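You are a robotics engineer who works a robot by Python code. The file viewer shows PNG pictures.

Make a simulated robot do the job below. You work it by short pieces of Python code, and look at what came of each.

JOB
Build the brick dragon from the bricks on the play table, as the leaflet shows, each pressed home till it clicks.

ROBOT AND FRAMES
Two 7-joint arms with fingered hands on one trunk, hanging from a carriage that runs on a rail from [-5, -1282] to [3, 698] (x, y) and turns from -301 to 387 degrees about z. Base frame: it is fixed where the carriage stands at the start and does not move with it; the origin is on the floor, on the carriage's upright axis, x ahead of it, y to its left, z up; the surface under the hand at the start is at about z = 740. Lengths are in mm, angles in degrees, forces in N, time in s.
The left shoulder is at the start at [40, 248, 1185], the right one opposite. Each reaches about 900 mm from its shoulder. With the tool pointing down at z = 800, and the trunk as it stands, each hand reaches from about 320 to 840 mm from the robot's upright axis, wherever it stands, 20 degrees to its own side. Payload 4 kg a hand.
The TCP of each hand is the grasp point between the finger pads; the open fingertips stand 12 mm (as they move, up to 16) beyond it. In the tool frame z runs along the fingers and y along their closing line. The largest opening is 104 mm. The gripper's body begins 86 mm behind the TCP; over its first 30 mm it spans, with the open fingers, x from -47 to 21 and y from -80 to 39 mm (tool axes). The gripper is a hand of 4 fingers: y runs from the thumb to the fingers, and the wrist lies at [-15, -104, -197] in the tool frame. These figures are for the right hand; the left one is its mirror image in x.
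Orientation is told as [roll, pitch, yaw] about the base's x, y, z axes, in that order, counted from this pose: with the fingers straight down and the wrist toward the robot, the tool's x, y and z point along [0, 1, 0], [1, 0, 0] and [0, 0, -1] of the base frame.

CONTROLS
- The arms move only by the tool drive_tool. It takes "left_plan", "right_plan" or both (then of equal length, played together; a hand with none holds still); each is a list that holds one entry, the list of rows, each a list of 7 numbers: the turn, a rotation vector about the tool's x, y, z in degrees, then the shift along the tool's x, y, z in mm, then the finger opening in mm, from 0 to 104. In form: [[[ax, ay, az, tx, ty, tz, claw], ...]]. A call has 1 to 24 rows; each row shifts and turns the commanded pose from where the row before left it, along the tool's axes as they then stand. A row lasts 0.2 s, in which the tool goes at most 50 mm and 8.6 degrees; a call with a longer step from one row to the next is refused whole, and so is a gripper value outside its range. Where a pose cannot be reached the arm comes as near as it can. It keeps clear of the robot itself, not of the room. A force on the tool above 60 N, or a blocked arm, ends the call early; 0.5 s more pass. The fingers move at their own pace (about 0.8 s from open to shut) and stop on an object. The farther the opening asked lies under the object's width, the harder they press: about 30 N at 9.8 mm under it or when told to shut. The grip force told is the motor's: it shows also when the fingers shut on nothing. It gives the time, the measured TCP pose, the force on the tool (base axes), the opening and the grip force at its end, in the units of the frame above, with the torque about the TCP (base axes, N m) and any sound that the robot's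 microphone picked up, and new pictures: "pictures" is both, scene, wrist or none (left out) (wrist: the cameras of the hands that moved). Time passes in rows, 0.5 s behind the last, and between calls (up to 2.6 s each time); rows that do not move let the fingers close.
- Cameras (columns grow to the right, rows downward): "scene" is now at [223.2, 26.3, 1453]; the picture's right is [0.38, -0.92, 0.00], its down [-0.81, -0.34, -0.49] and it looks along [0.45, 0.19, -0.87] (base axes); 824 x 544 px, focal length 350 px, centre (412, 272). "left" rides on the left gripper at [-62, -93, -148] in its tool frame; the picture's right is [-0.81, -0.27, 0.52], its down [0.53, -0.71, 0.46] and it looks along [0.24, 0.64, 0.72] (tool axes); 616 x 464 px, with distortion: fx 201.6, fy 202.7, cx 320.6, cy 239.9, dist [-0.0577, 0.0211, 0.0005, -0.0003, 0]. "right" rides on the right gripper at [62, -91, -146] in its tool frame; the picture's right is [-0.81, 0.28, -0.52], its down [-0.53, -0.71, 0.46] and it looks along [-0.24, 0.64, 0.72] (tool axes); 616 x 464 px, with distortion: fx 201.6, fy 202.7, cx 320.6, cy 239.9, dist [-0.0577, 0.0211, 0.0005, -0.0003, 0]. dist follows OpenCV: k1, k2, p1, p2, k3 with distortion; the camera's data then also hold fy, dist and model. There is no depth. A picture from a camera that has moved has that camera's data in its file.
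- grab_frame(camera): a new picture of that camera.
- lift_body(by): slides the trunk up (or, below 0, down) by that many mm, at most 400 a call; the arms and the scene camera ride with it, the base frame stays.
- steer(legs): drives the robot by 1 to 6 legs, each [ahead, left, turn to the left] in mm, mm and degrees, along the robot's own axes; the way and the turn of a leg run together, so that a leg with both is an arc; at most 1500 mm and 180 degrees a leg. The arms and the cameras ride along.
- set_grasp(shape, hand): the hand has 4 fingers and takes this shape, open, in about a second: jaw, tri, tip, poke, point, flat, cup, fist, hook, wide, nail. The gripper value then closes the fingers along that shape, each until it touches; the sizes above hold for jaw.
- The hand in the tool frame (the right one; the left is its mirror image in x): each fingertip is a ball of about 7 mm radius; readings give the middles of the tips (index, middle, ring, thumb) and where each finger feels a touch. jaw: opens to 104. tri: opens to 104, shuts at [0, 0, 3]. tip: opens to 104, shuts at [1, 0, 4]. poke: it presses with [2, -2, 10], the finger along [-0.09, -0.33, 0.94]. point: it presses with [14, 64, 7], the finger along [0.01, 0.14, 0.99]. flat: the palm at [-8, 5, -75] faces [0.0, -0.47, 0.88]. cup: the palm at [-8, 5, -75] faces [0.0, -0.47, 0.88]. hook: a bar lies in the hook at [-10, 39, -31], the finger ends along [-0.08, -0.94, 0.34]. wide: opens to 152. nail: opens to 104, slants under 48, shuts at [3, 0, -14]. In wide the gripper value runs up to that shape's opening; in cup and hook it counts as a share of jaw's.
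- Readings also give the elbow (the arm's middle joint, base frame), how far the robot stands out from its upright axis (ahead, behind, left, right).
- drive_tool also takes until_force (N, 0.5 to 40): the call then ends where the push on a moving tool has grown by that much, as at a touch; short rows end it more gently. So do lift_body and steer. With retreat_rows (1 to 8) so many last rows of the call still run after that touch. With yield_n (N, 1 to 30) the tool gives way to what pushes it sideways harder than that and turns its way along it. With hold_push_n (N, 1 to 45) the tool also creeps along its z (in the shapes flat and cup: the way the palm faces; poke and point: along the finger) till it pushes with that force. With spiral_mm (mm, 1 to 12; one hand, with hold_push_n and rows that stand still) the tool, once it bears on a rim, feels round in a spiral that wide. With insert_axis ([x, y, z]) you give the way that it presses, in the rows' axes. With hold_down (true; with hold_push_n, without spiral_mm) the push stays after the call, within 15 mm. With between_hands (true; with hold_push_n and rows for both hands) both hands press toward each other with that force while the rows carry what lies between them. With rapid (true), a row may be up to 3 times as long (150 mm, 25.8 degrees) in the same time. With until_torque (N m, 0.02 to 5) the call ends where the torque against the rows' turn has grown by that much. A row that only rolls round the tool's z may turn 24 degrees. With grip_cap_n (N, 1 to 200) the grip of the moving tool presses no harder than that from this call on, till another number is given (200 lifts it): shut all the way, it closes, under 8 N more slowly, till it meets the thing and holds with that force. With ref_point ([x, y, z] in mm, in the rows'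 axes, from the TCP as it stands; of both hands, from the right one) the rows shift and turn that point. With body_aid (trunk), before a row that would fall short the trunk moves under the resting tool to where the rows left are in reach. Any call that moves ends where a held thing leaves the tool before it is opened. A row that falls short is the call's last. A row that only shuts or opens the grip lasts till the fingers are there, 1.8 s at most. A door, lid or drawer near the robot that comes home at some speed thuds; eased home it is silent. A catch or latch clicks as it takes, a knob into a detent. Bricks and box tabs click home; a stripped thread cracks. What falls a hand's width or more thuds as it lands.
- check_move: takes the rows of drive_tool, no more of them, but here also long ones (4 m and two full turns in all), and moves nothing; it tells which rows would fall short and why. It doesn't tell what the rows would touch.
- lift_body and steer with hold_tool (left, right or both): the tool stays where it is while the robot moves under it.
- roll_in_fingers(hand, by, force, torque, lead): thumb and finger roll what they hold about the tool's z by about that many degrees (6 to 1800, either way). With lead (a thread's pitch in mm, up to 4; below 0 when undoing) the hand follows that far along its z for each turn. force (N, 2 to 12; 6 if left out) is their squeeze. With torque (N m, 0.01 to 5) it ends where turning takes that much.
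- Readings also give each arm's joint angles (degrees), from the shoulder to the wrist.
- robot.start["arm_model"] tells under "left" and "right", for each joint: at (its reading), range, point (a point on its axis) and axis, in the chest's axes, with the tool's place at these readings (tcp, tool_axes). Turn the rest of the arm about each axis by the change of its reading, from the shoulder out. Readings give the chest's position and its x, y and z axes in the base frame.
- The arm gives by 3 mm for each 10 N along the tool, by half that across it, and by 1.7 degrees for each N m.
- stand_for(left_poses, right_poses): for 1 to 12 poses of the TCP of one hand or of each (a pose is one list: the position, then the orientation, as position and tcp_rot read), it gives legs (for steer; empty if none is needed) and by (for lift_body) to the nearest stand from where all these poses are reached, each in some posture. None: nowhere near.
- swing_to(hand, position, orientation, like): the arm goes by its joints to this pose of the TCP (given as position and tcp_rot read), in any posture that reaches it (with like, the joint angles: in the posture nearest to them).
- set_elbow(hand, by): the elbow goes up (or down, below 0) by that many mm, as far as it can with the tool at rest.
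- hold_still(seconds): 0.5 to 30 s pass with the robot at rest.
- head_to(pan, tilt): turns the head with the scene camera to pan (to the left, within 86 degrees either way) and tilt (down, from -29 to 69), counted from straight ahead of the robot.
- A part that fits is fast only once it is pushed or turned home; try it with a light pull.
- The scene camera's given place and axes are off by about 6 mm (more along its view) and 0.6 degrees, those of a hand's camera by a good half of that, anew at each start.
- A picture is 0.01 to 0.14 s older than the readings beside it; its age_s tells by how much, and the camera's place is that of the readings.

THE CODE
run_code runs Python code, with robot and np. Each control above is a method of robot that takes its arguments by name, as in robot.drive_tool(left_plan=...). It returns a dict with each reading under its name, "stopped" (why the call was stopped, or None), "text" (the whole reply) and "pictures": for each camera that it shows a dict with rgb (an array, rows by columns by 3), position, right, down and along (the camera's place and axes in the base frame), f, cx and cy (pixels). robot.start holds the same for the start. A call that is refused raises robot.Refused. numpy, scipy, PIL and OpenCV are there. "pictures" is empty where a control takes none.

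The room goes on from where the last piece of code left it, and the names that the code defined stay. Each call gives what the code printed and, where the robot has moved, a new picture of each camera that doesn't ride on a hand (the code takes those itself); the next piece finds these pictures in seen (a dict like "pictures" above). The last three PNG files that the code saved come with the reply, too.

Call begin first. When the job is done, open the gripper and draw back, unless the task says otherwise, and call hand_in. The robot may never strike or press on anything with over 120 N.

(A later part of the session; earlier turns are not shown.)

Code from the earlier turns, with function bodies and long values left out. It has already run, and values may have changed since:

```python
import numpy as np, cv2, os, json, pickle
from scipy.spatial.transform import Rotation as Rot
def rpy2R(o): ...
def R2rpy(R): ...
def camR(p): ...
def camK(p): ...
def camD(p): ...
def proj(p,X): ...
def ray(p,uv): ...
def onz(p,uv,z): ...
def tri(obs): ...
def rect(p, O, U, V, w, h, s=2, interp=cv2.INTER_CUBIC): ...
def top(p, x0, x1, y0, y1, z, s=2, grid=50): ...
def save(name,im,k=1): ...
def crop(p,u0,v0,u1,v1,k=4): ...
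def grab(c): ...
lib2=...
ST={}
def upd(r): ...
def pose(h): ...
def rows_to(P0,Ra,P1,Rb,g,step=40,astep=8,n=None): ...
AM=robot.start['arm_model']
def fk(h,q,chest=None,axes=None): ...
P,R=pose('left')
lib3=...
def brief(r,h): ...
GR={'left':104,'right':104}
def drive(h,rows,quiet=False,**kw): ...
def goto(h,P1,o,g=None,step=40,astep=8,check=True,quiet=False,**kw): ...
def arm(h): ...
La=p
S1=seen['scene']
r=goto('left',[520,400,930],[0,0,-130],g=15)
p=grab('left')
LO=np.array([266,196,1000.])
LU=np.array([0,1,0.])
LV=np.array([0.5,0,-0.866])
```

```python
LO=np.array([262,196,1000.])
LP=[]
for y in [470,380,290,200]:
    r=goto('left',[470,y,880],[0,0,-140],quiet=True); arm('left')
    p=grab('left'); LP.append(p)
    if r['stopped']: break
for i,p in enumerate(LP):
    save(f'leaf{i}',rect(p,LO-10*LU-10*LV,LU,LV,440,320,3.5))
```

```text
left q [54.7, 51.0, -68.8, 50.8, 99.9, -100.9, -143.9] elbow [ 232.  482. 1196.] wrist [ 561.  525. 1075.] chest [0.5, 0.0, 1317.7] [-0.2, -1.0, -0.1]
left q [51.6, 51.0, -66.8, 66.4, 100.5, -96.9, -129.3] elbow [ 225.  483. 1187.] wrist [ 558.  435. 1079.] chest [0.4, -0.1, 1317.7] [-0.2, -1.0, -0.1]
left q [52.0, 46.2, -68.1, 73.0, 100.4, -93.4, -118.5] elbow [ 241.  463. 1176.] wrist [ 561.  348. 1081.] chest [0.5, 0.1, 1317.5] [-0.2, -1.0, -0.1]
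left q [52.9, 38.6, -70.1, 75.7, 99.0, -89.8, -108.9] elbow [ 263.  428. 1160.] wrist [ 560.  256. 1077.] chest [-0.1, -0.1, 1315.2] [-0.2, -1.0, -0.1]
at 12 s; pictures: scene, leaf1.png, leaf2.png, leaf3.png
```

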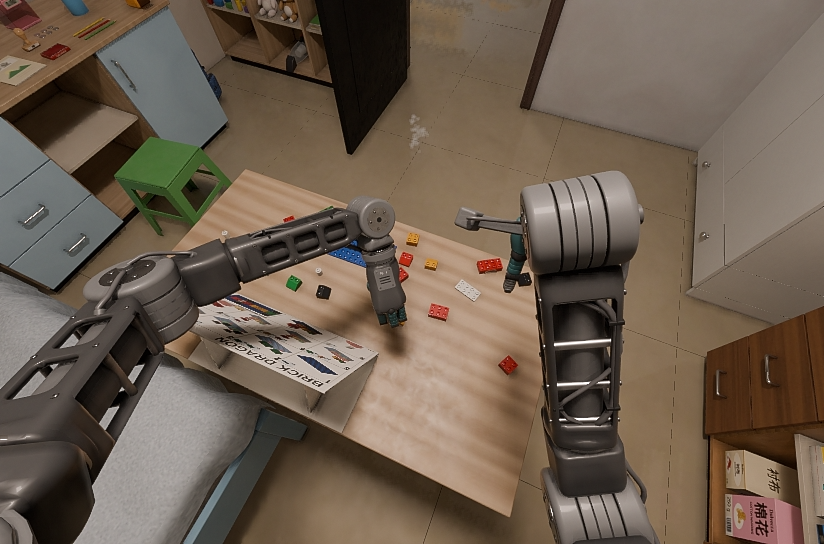

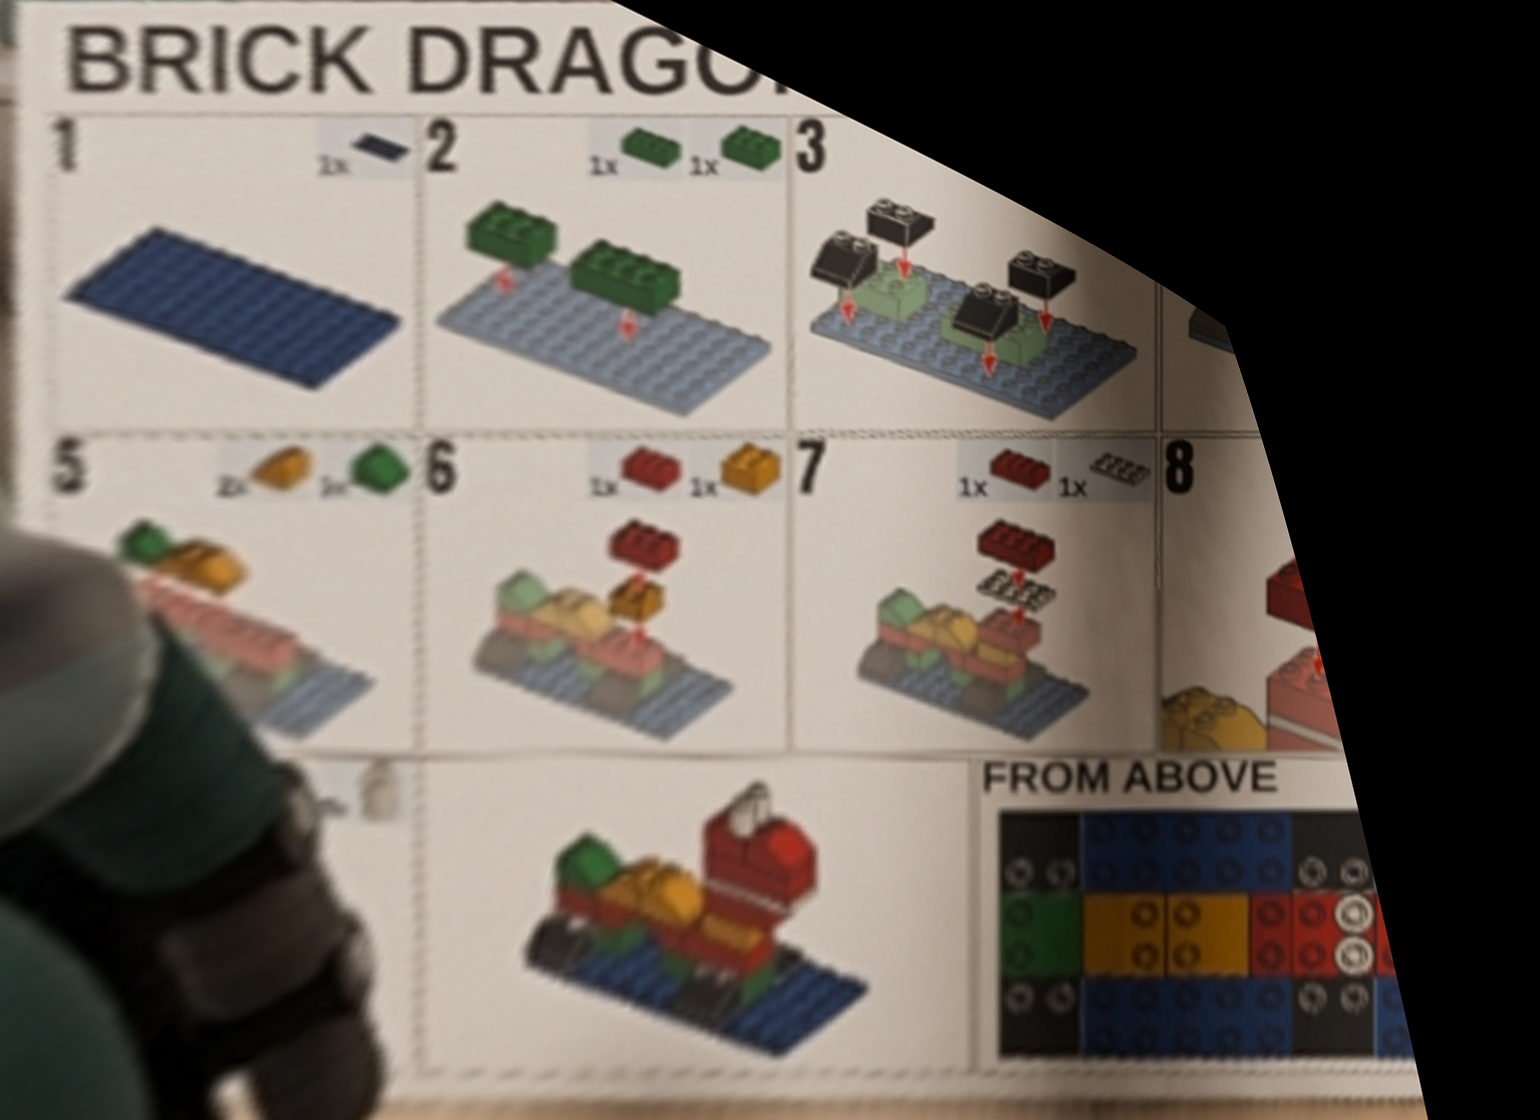

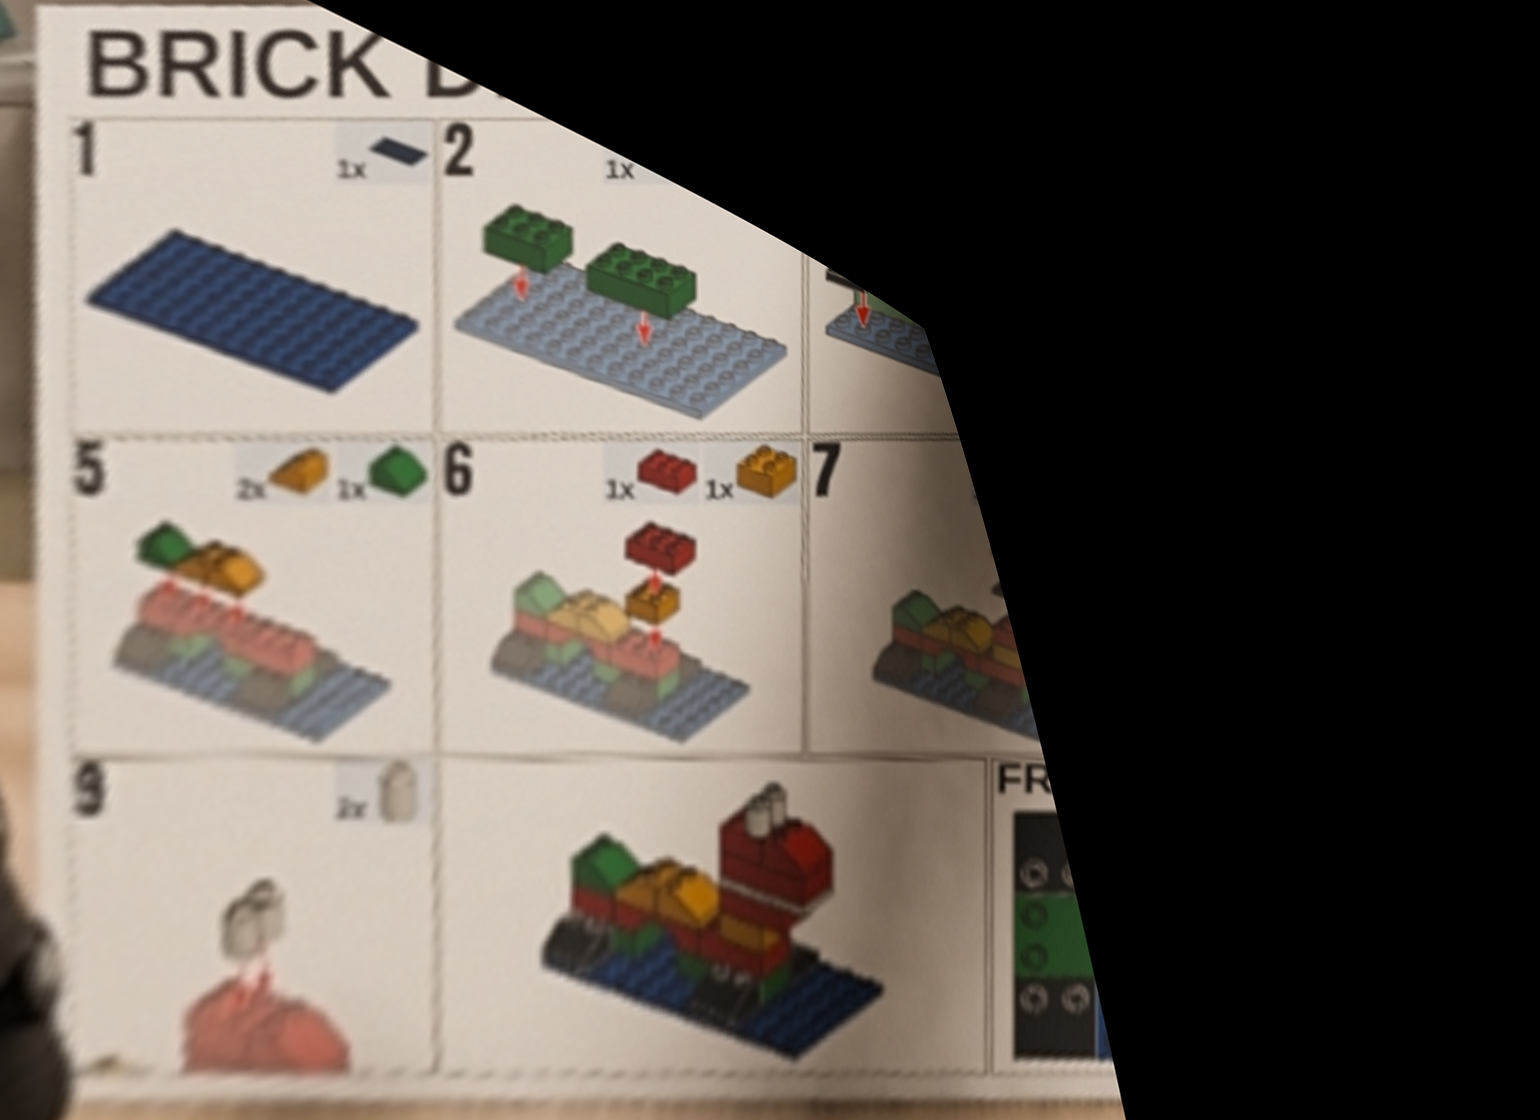

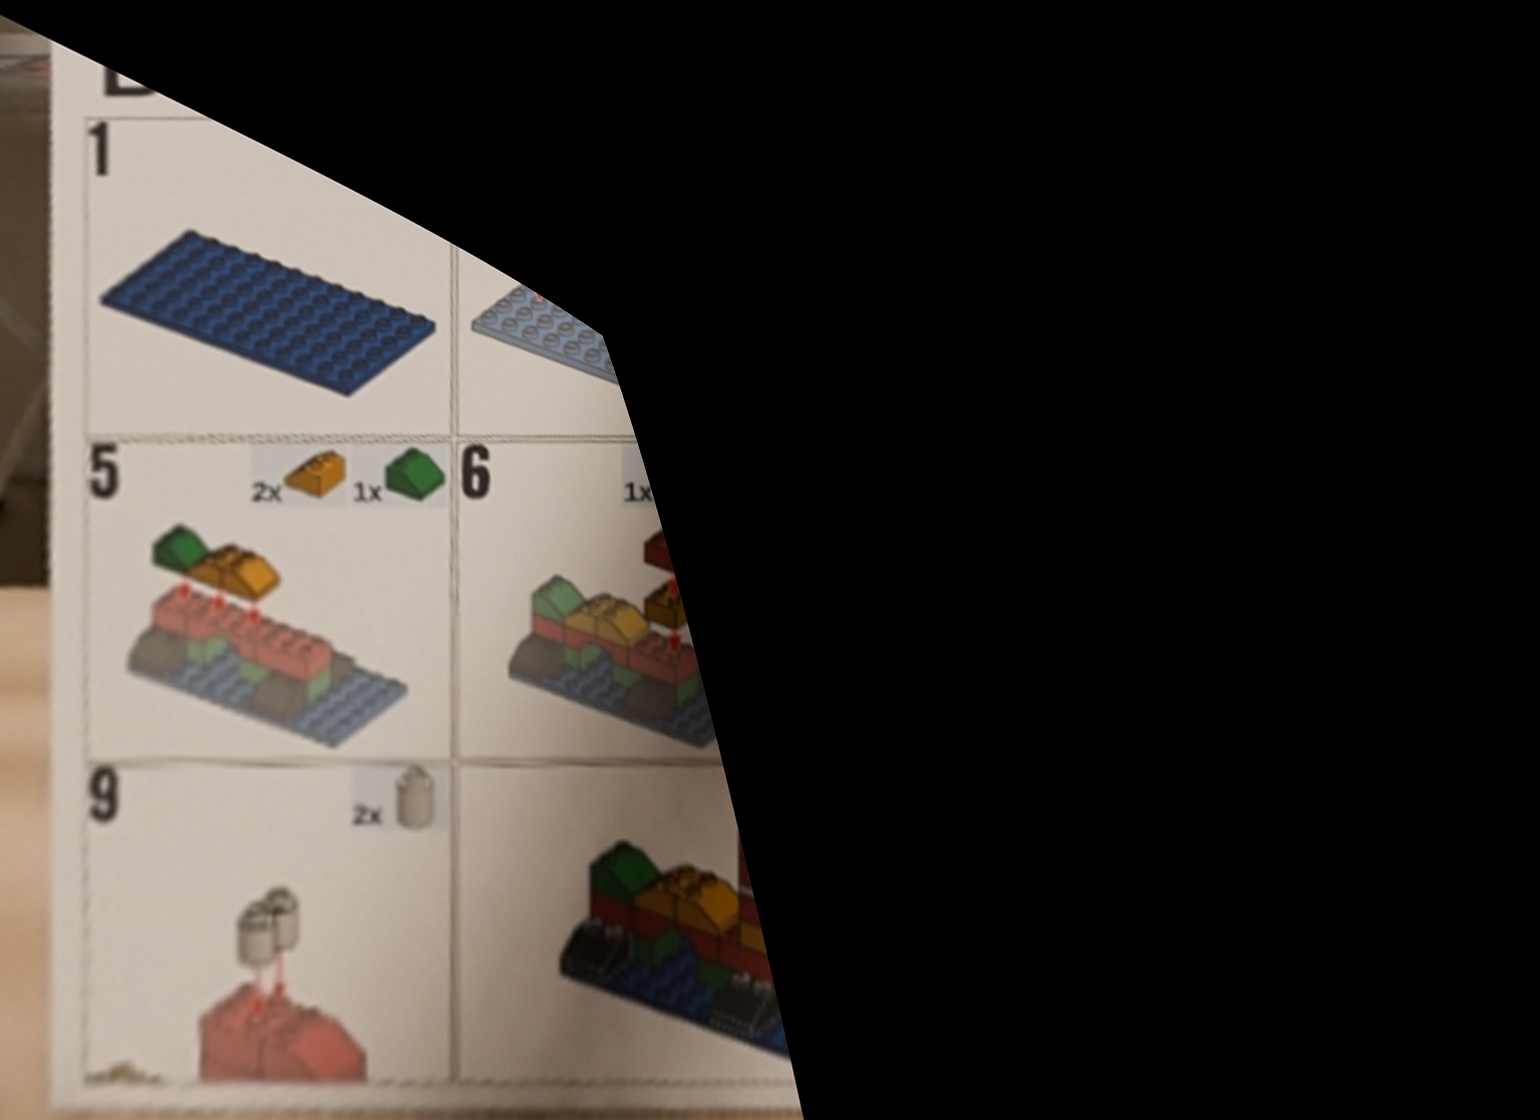

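```python
LN=np.array([0.866,0,0.5])
Rt=Rot.from_euler('y',-30,degrees=True).as_matrix()@rpy2R([0,0,-140])
def leafpos(y,v,d): 
    X=LO+v*LV+d*LN; X[1]=y; return X
LQ=[]
for y in [220,300,380,460,540]:
    r=goto('left',leafpos(y,235,92),Rt,quiet=True,step=25); arm('left')
    p=grab('left'); LQ.append(p); print(ST['left_wrist_force'])
    if r['stopped']: break
def leafcrop(p,u0,v0,w,h,s=7): return rect(p,LO+u0*LU+v0*LV,LU,LV,w,h,s)
save('a',leafcrop(LQ[1],90,20,220,190,6))
save('b',leafcrop(LQ[2],170,20,220,190,6))
save('c',leafcrop(LQ[4],210,20,220,280,5))
```

```text
left q [42.3, 55.3, -71.5, 101.3, 78.3, -58.8, -107.9] elbow [ 187.  498. 1168.] wrist [ 438.  277. 1057.] chest [-0.8, -0.2, 1316.3] [-0.2, -1.0, -0.1]
[-0.5, 0.0, 0.3]
left q [40.3, 62.7, -68.6, 98.6, 86.2, -58.3, -119.8] elbow [ 160.  523. 1191.] wrist [ 440.  353. 1059.] chest [-0.8, -0.3, 1316.3] [-0.2, -1.0, -0.1]
[-0.1, 0.4, 0.2]
left q [37.5, 69.4, -65.4, 93.0, 95.3, -59.1, -134.0] elbow [ 135.  542. 1213.] wrist [ 437.  441. 1061.] chest [-0.8, -0.2, 1316.3] [-0.2, -1.0, -0.1]
[-0.7, -0.7, 0.0]
left q [37.7, 72.3, -65.8, 84.2, 103.5, -60.1, -147.5] elbow [ 126.  549. 1224.] wrist [ 435.  516. 1057.] chest [-0.4, 0.1, 1315.4] [-0.2, -1.0, -0.1]
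[0.3, 0.6, -0.4]
left q [37.5, 71.8, -63.0, 71.1, 107.8, -66.5, -159.5] elbow [ 128.  548. 1223.] wrist [ 438.  594. 1060.] chest [-0.2, -0.2, 1315.4] [-0.2, -1.0, -0.1]
[0.4, 0.0, 0.3]
at 19 s; pictures: scene, a.png, b.png, c.png
```

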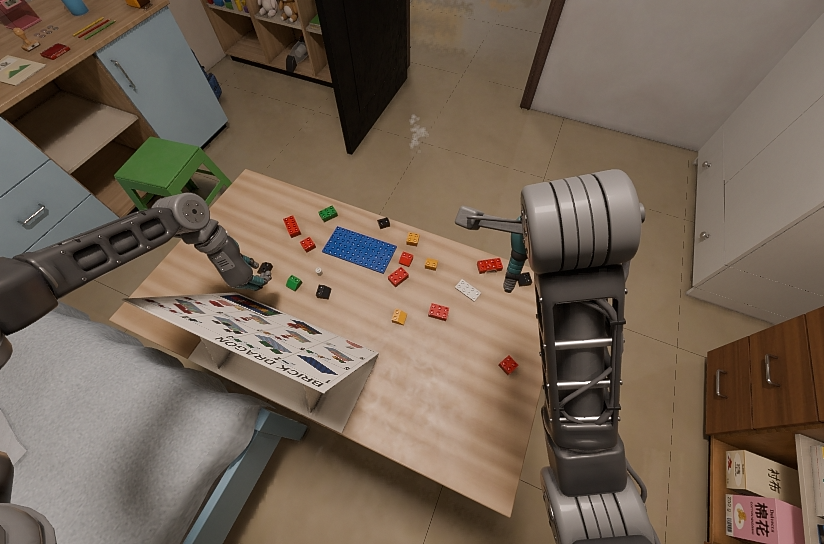

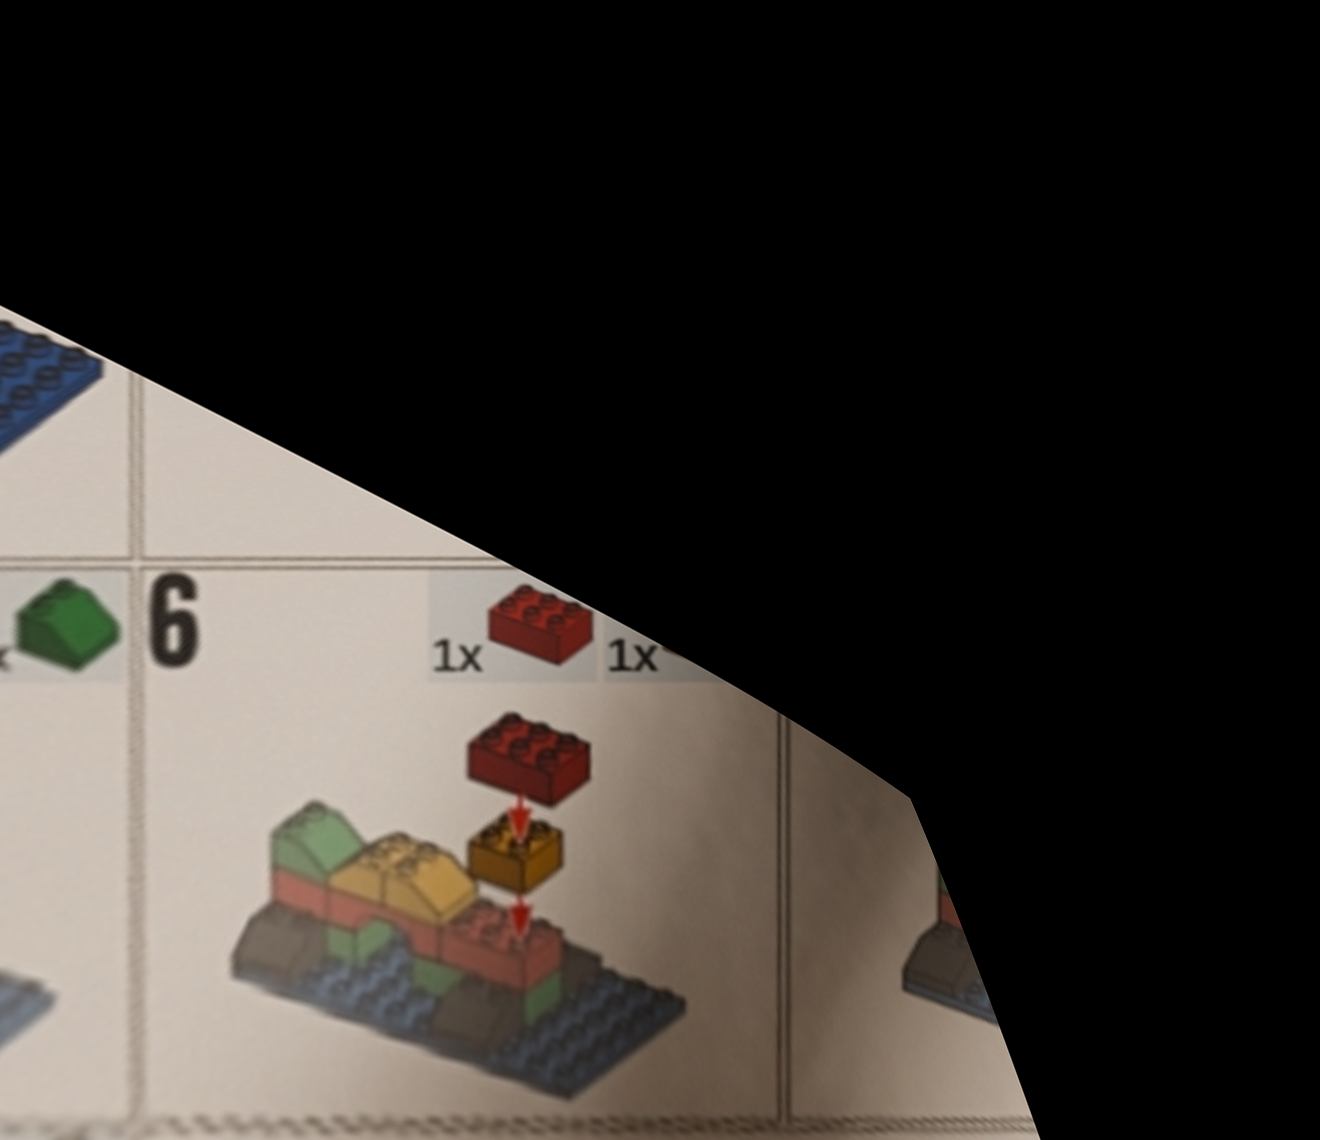

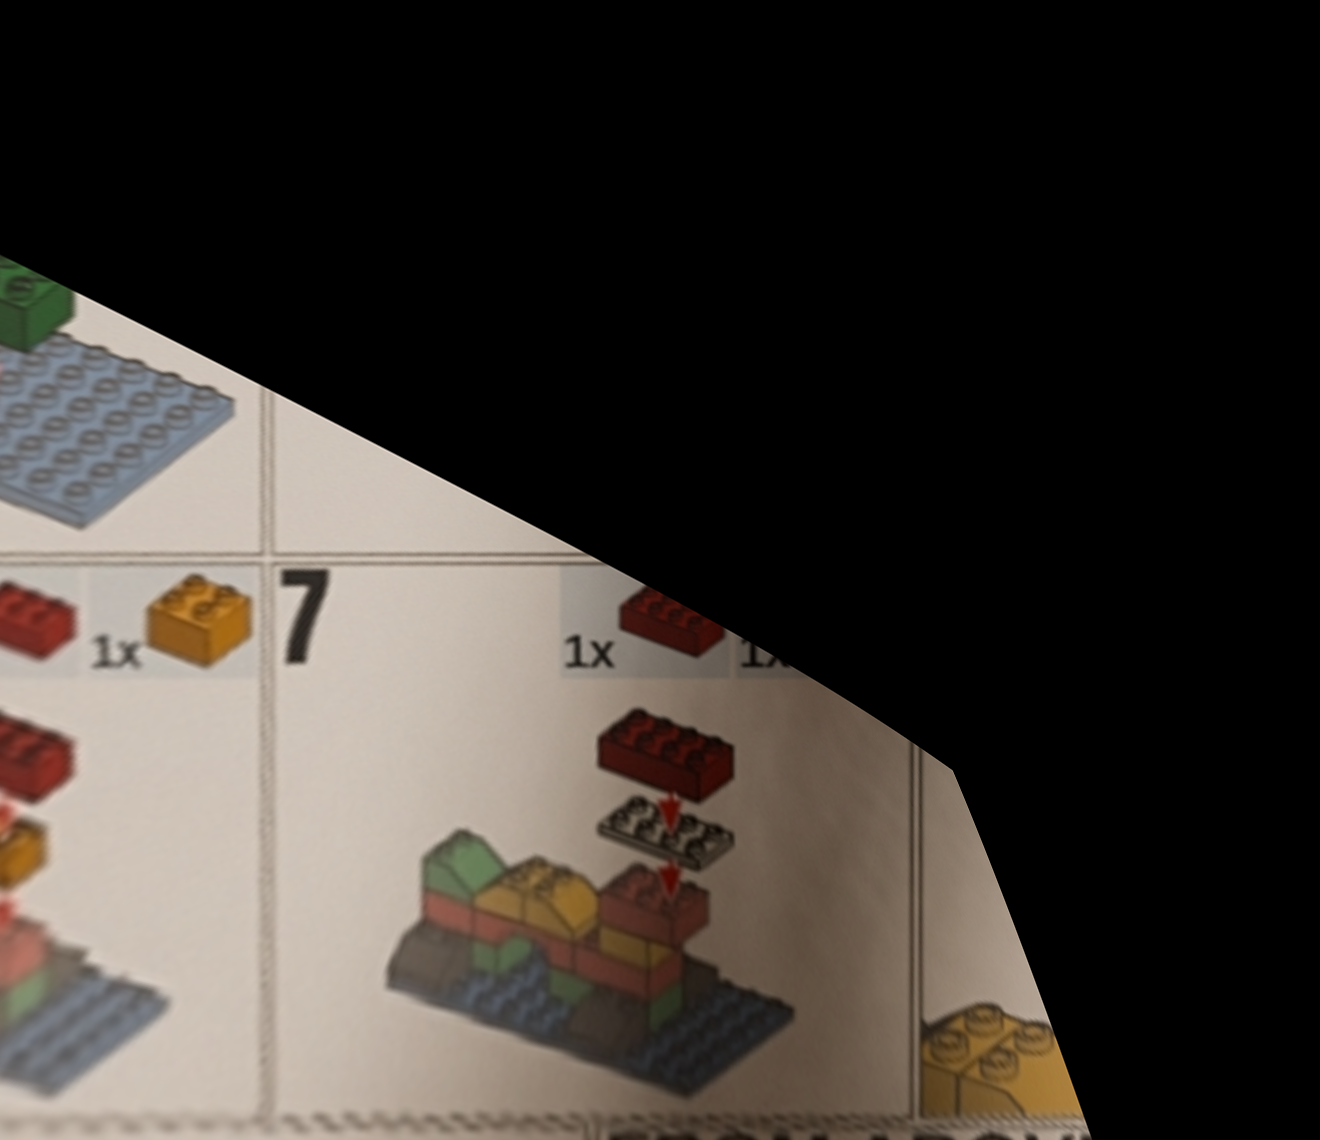

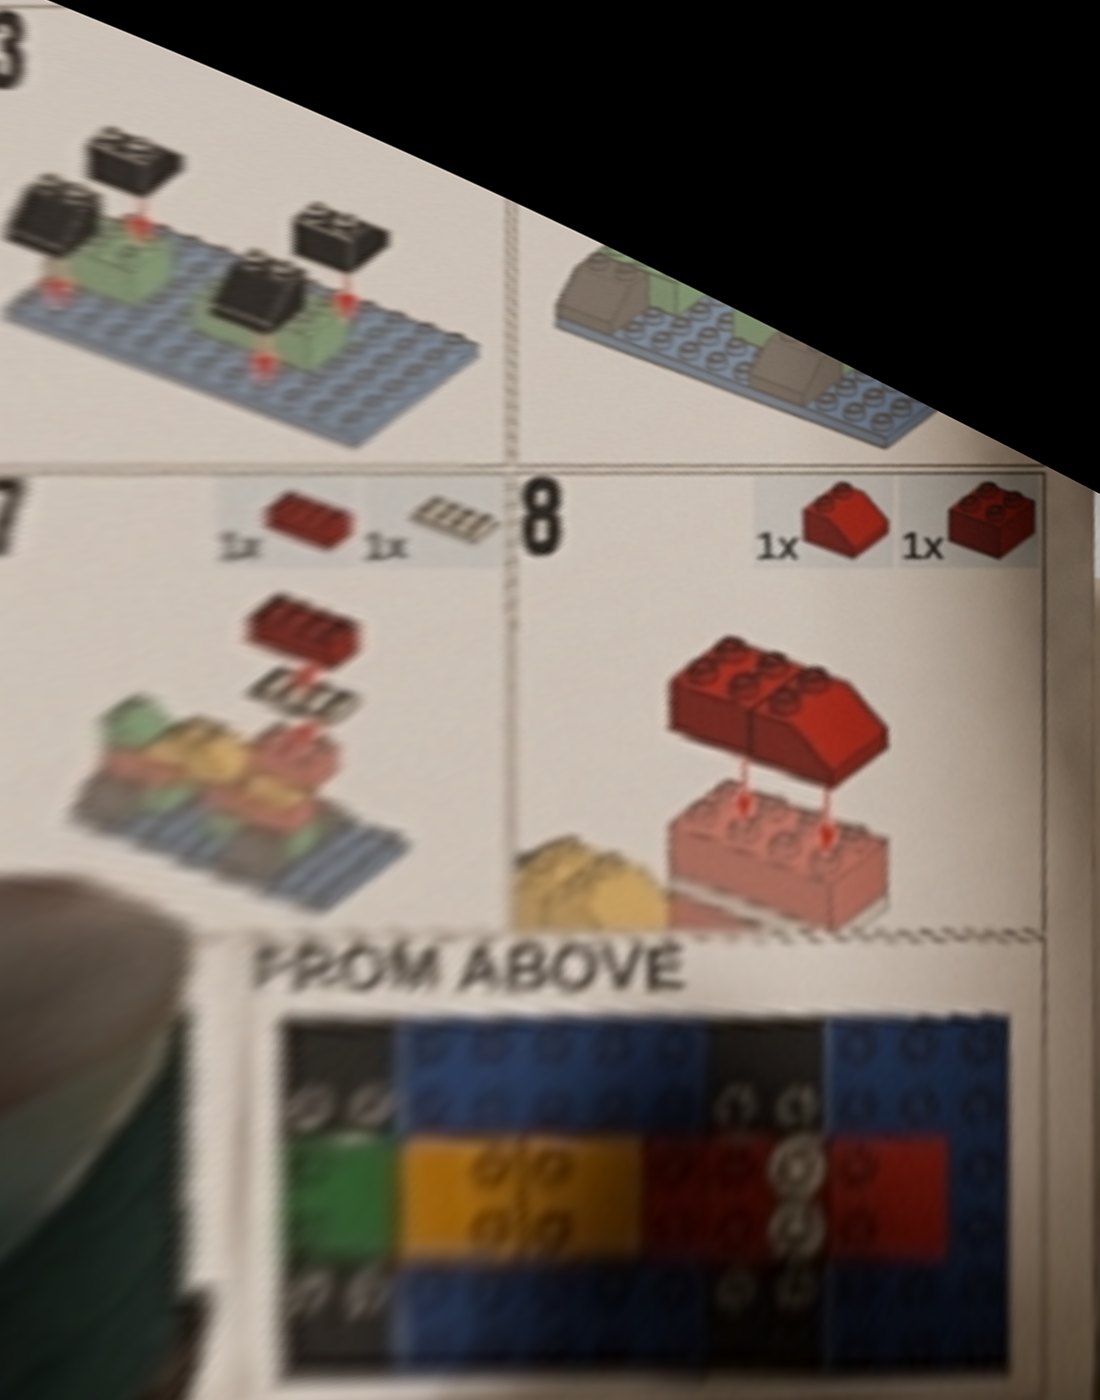

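```python
LR=[]
for y in [520,410,300]:
    r=goto('left',leafpos(y,140,92),Rt,quiet=True,step=25); arm('left')
    p=grab('left'); LR.append(p)
    if r['stopped']: break
save('a',leafcrop(LR[0],295,20,130,105,9))
save('b',leafcrop(LR[1],195,20,130,105,9))
save('c',leafcrop(LR[2],90,20,130,105,9))
```

```text
left q [35.1, 88.7, -60.8, 93.1, 112.5, -64.4, -152.9] elbow [  72.  572. 1296.] wrist [ 390.  577. 1143.] chest [-0.3, -0.0, 1315.4] [-0.2, -1.0, -0.1]
left q [35.0, 85.1, -59.6, 107.9, 101.7, -60.7, -132.8] elbow [  83.  569. 1280.] wrist [ 392.  465. 1143.] chest [-0.3, -0.1, 1315.4] [-0.2, -1.0, -0.1]
left q [41.2, 76.5, -65.8, 117.2, 88.9, -60.2, -112.3] elbow [ 118.  558. 1244.] wrist [ 389.  359. 1137.] chest [0.7, 0.6, 1312.9] [-0.2, -1.0, -0.1]
at 24 s; pictures: scene, a.png, b.png, c.png
```

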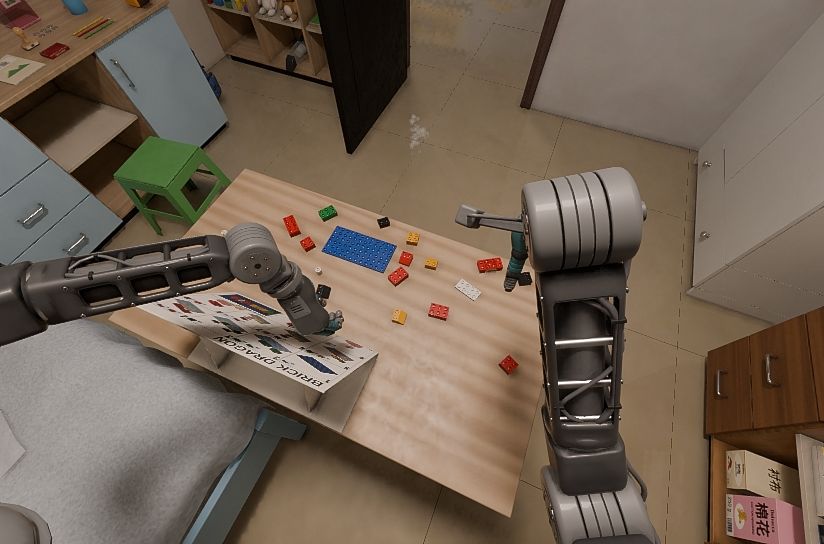

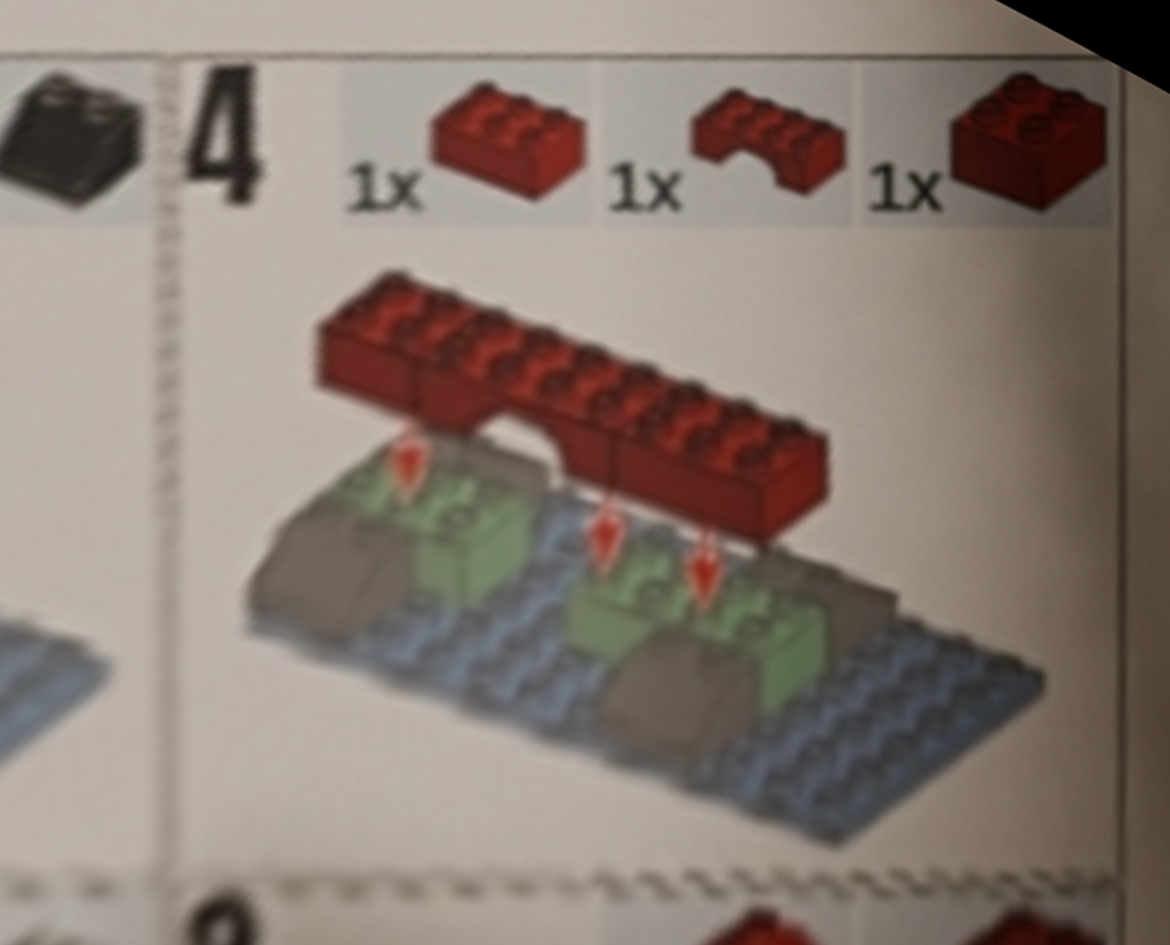

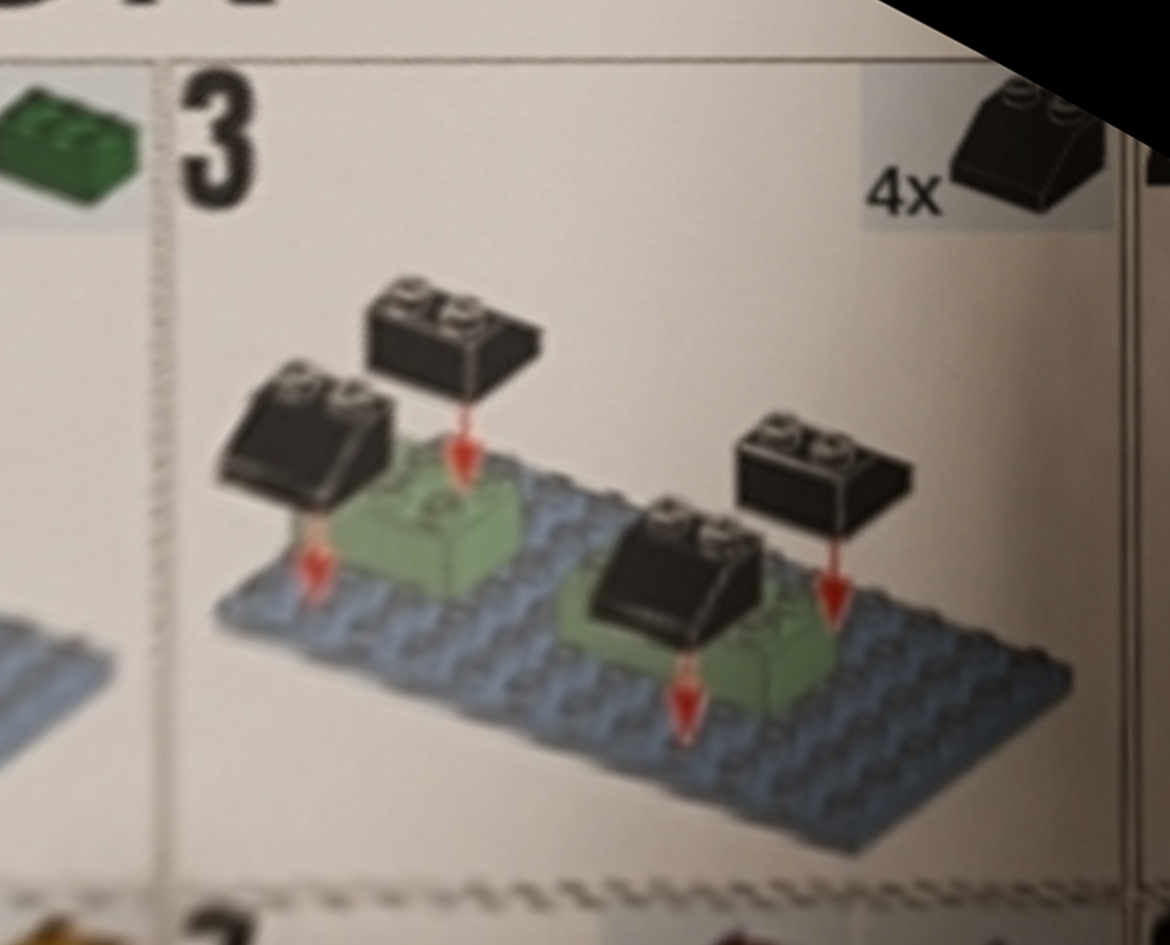

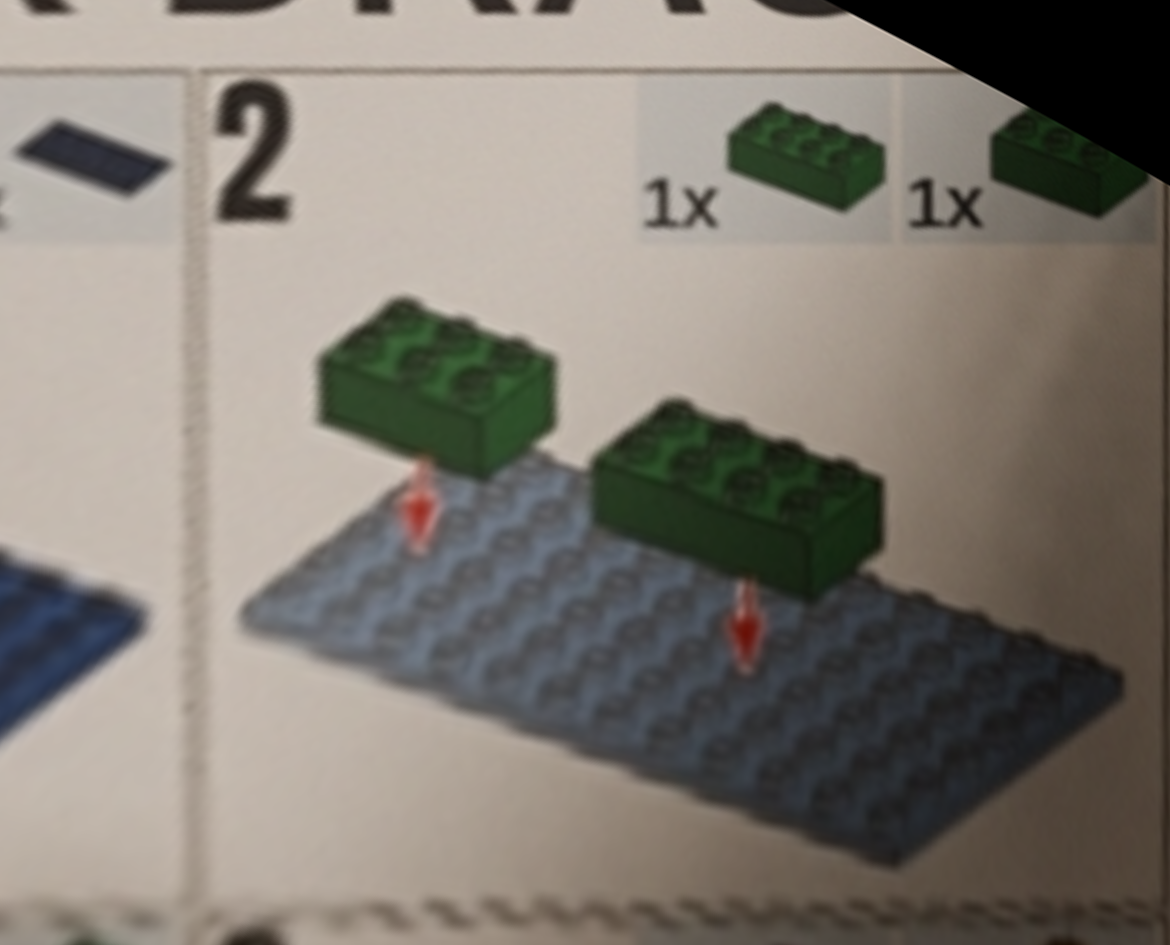

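```python
import time
r=goto('left',[520,400,1000],[0,0,-90],quiet=True); arm('left')
ims=[];SS=[]
for pan,tilt in [(85,25),(-85,25),(0,20)]:
    r=upd(robot.head_to(pan=pan,tilt=tilt)); p=r['pictures']['scene']; SS.append(p); ims.append(p['rgb'])
save('a',np.vstack([np.hstack(ims[:2]),np.hstack([ims[2],ims[2]*0])]))
r=upd(robot.head_to(pan=25,tilt=60))
```

```text
left q [54.0, 62.7, -56.8, 75.4, 111.7, -82.3, -85.1] elbow [ 189.  525. 1226.] wrist [ 540.  503. 1196.] chest [0.6, 0.6, 1312.9] [-0.2, -1.0, -0.1]
at 34 s; pictures: scene, a.png
```

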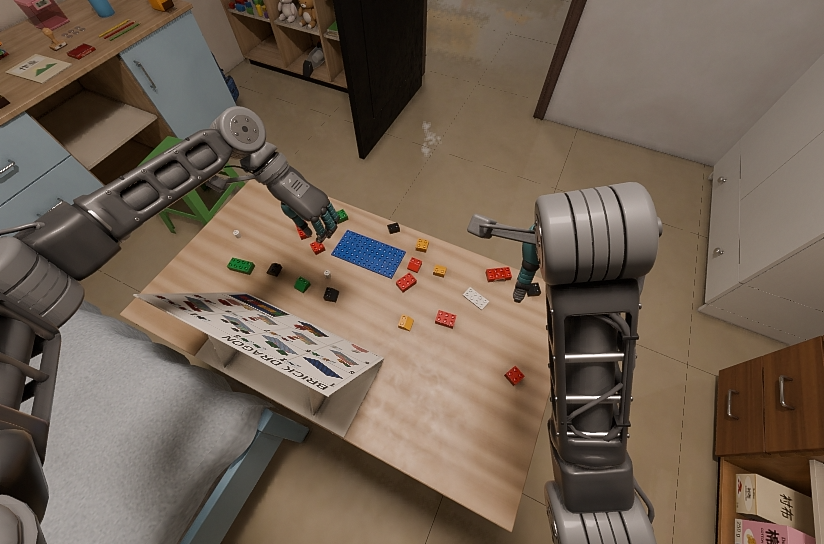

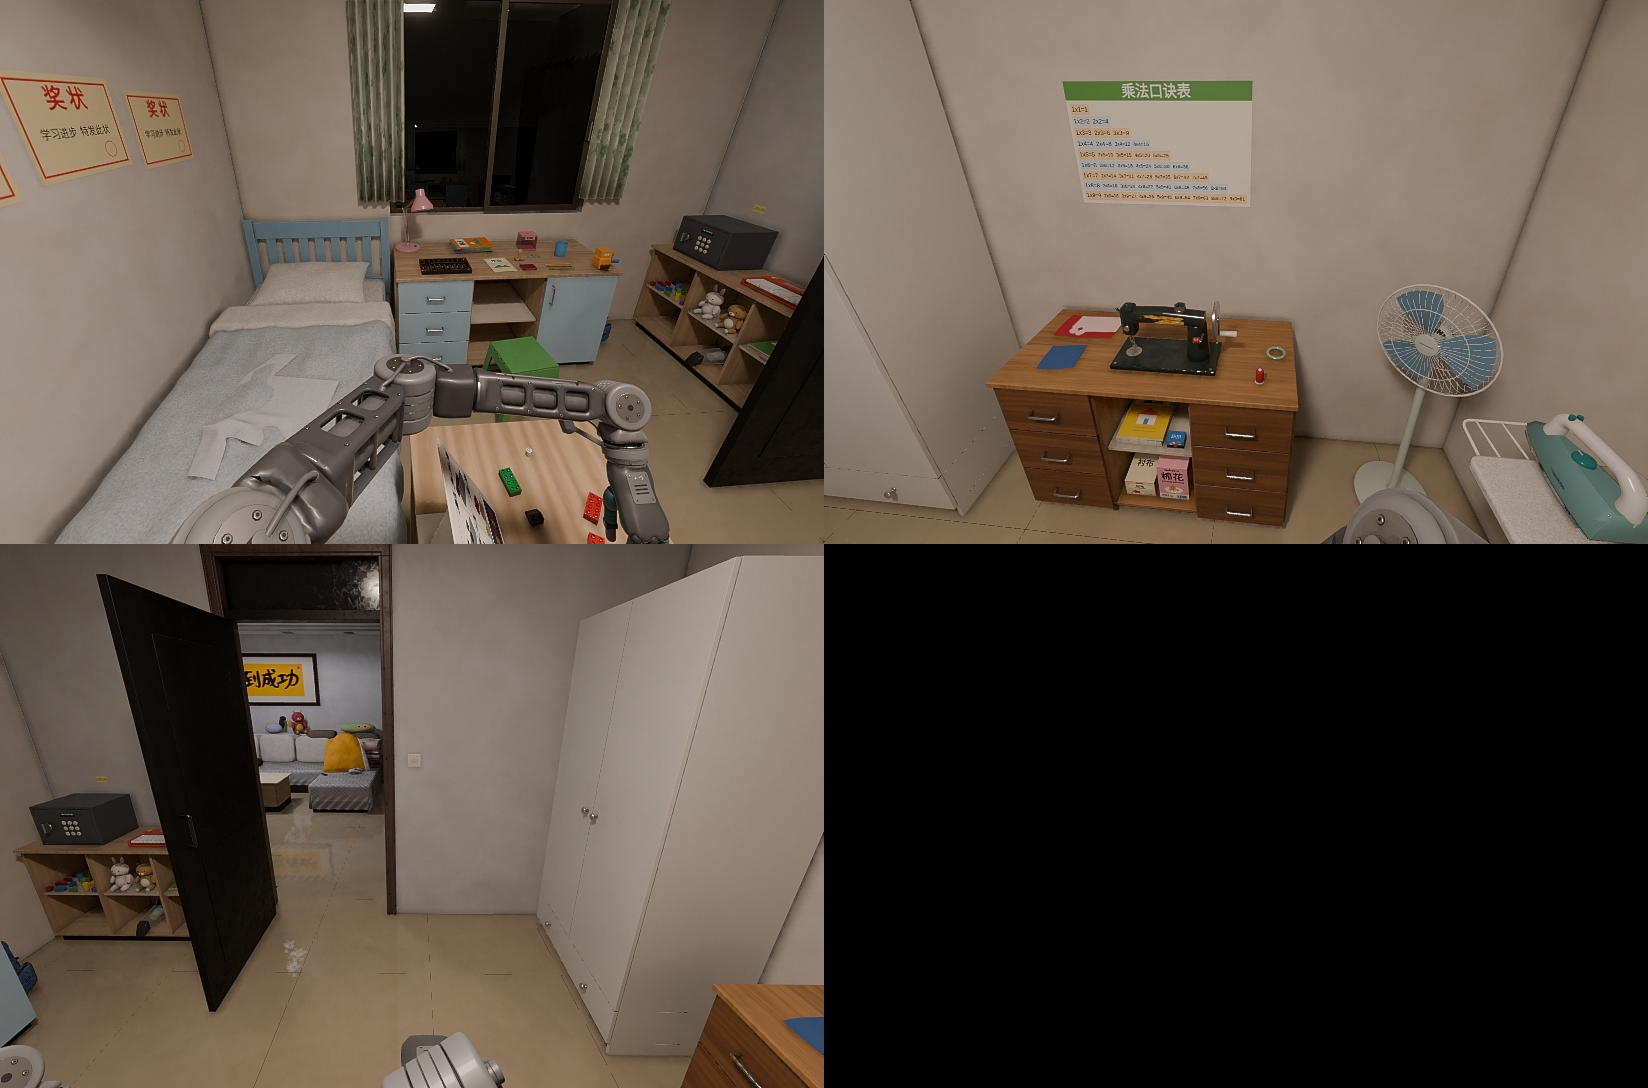

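```python
lib4=r'''
def stand(y=None,head=None):
    x0,y0,h0=ST['robot x, y, heading'];legs=[]
    if y is not None and abs(y-y0)>3:
        d=np.array([0.00404,1.0])*(y-y0);a=np.radians(h0)
        legs.append([float(d[0]*np.cos(a)+d[1]*np.sin(a)),float(-d[0]*np.sin(a)+d[1]*np.cos(a)),0.])
    if head is not None and abs(head-h0)>1: legs.append([0.,0.,float(head-h0)])
    if legs:
        r=upd(robot.steer(legs=legs)); print('stand',r['robot x, y, heading'],r['stopped']); return r
'''
open('lib4.py','w').write(lib4); exec(lib4)
r=upd(robot.lift_body(by=60))
r=stand(450,-60); print(r['text'])
r=upd(robot.head_to(pan=70,tilt=60))
```

```text
stand [0.7, 441.4, -59.6] None
clock: 41.0
left_position: [610.7, 192.7, 1057.3]
left_tcp_rot: [-0.1, 0.2, -149.5]
left_wrist_force: [0.0, -0.8, -0.2]
left_moment: [0.01, 0.0, 0.0]
left_gripper_width: 15.6
left_gripper_force: 0.1
left_shape: jaw
left_fingertips: [[-6.5, 14.5, 4.5], [11.1, 15.3, 4.3], [26.2, 14.9, 0.4], [-0.3, -14.8, 3.3]]
left_joint angles: [54.5, 62.8, -57.6, 75.4, 111.9, -81.9, -85.3]
left_elbow: [551.7, 544.4, 1288.7]
right_position: [264.2, -18.5, 1223.4]
right_tcp_rot: [0.0, 0.0, -59.4]
right_wrist_force: [-0.1, 0.2, -0.1]
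right_moment: [0.0, 0.02, 0.0]
right_gripper_width: 103.8
right_gripper_force: 0.0
right_shape: jaw
right_fingertips: [[6.7, 57.9, 3.3], [-11.2, 58.5, 3.6], [-27.9, 58.5, -0.2], [0.1, -58.8, 2.1]]
right_joint angles: [40.5, -9.7, -30.1, 107.5, -7.3, -115.2, 27.7]
right_elbow: [-17.5, 121.6, 1148.6]
trunk travel left (down, up): [-495.0, 268.0]
robot x, y, heading: [0.7, 441.4, -59.6]
stands out: [606.0, 94.0, 598.0, 313.0]
chest position: [1.4, 441.7, 1373.5]
chest axes: [[0.5078, -0.8615, -0.0001], [0.8615, 0.5078, 0.0001], [-0.0001, -0.0001, 1.0]]
head pan, tilt: [25.0, 60.0]
at 42 s; pictures: scene
```

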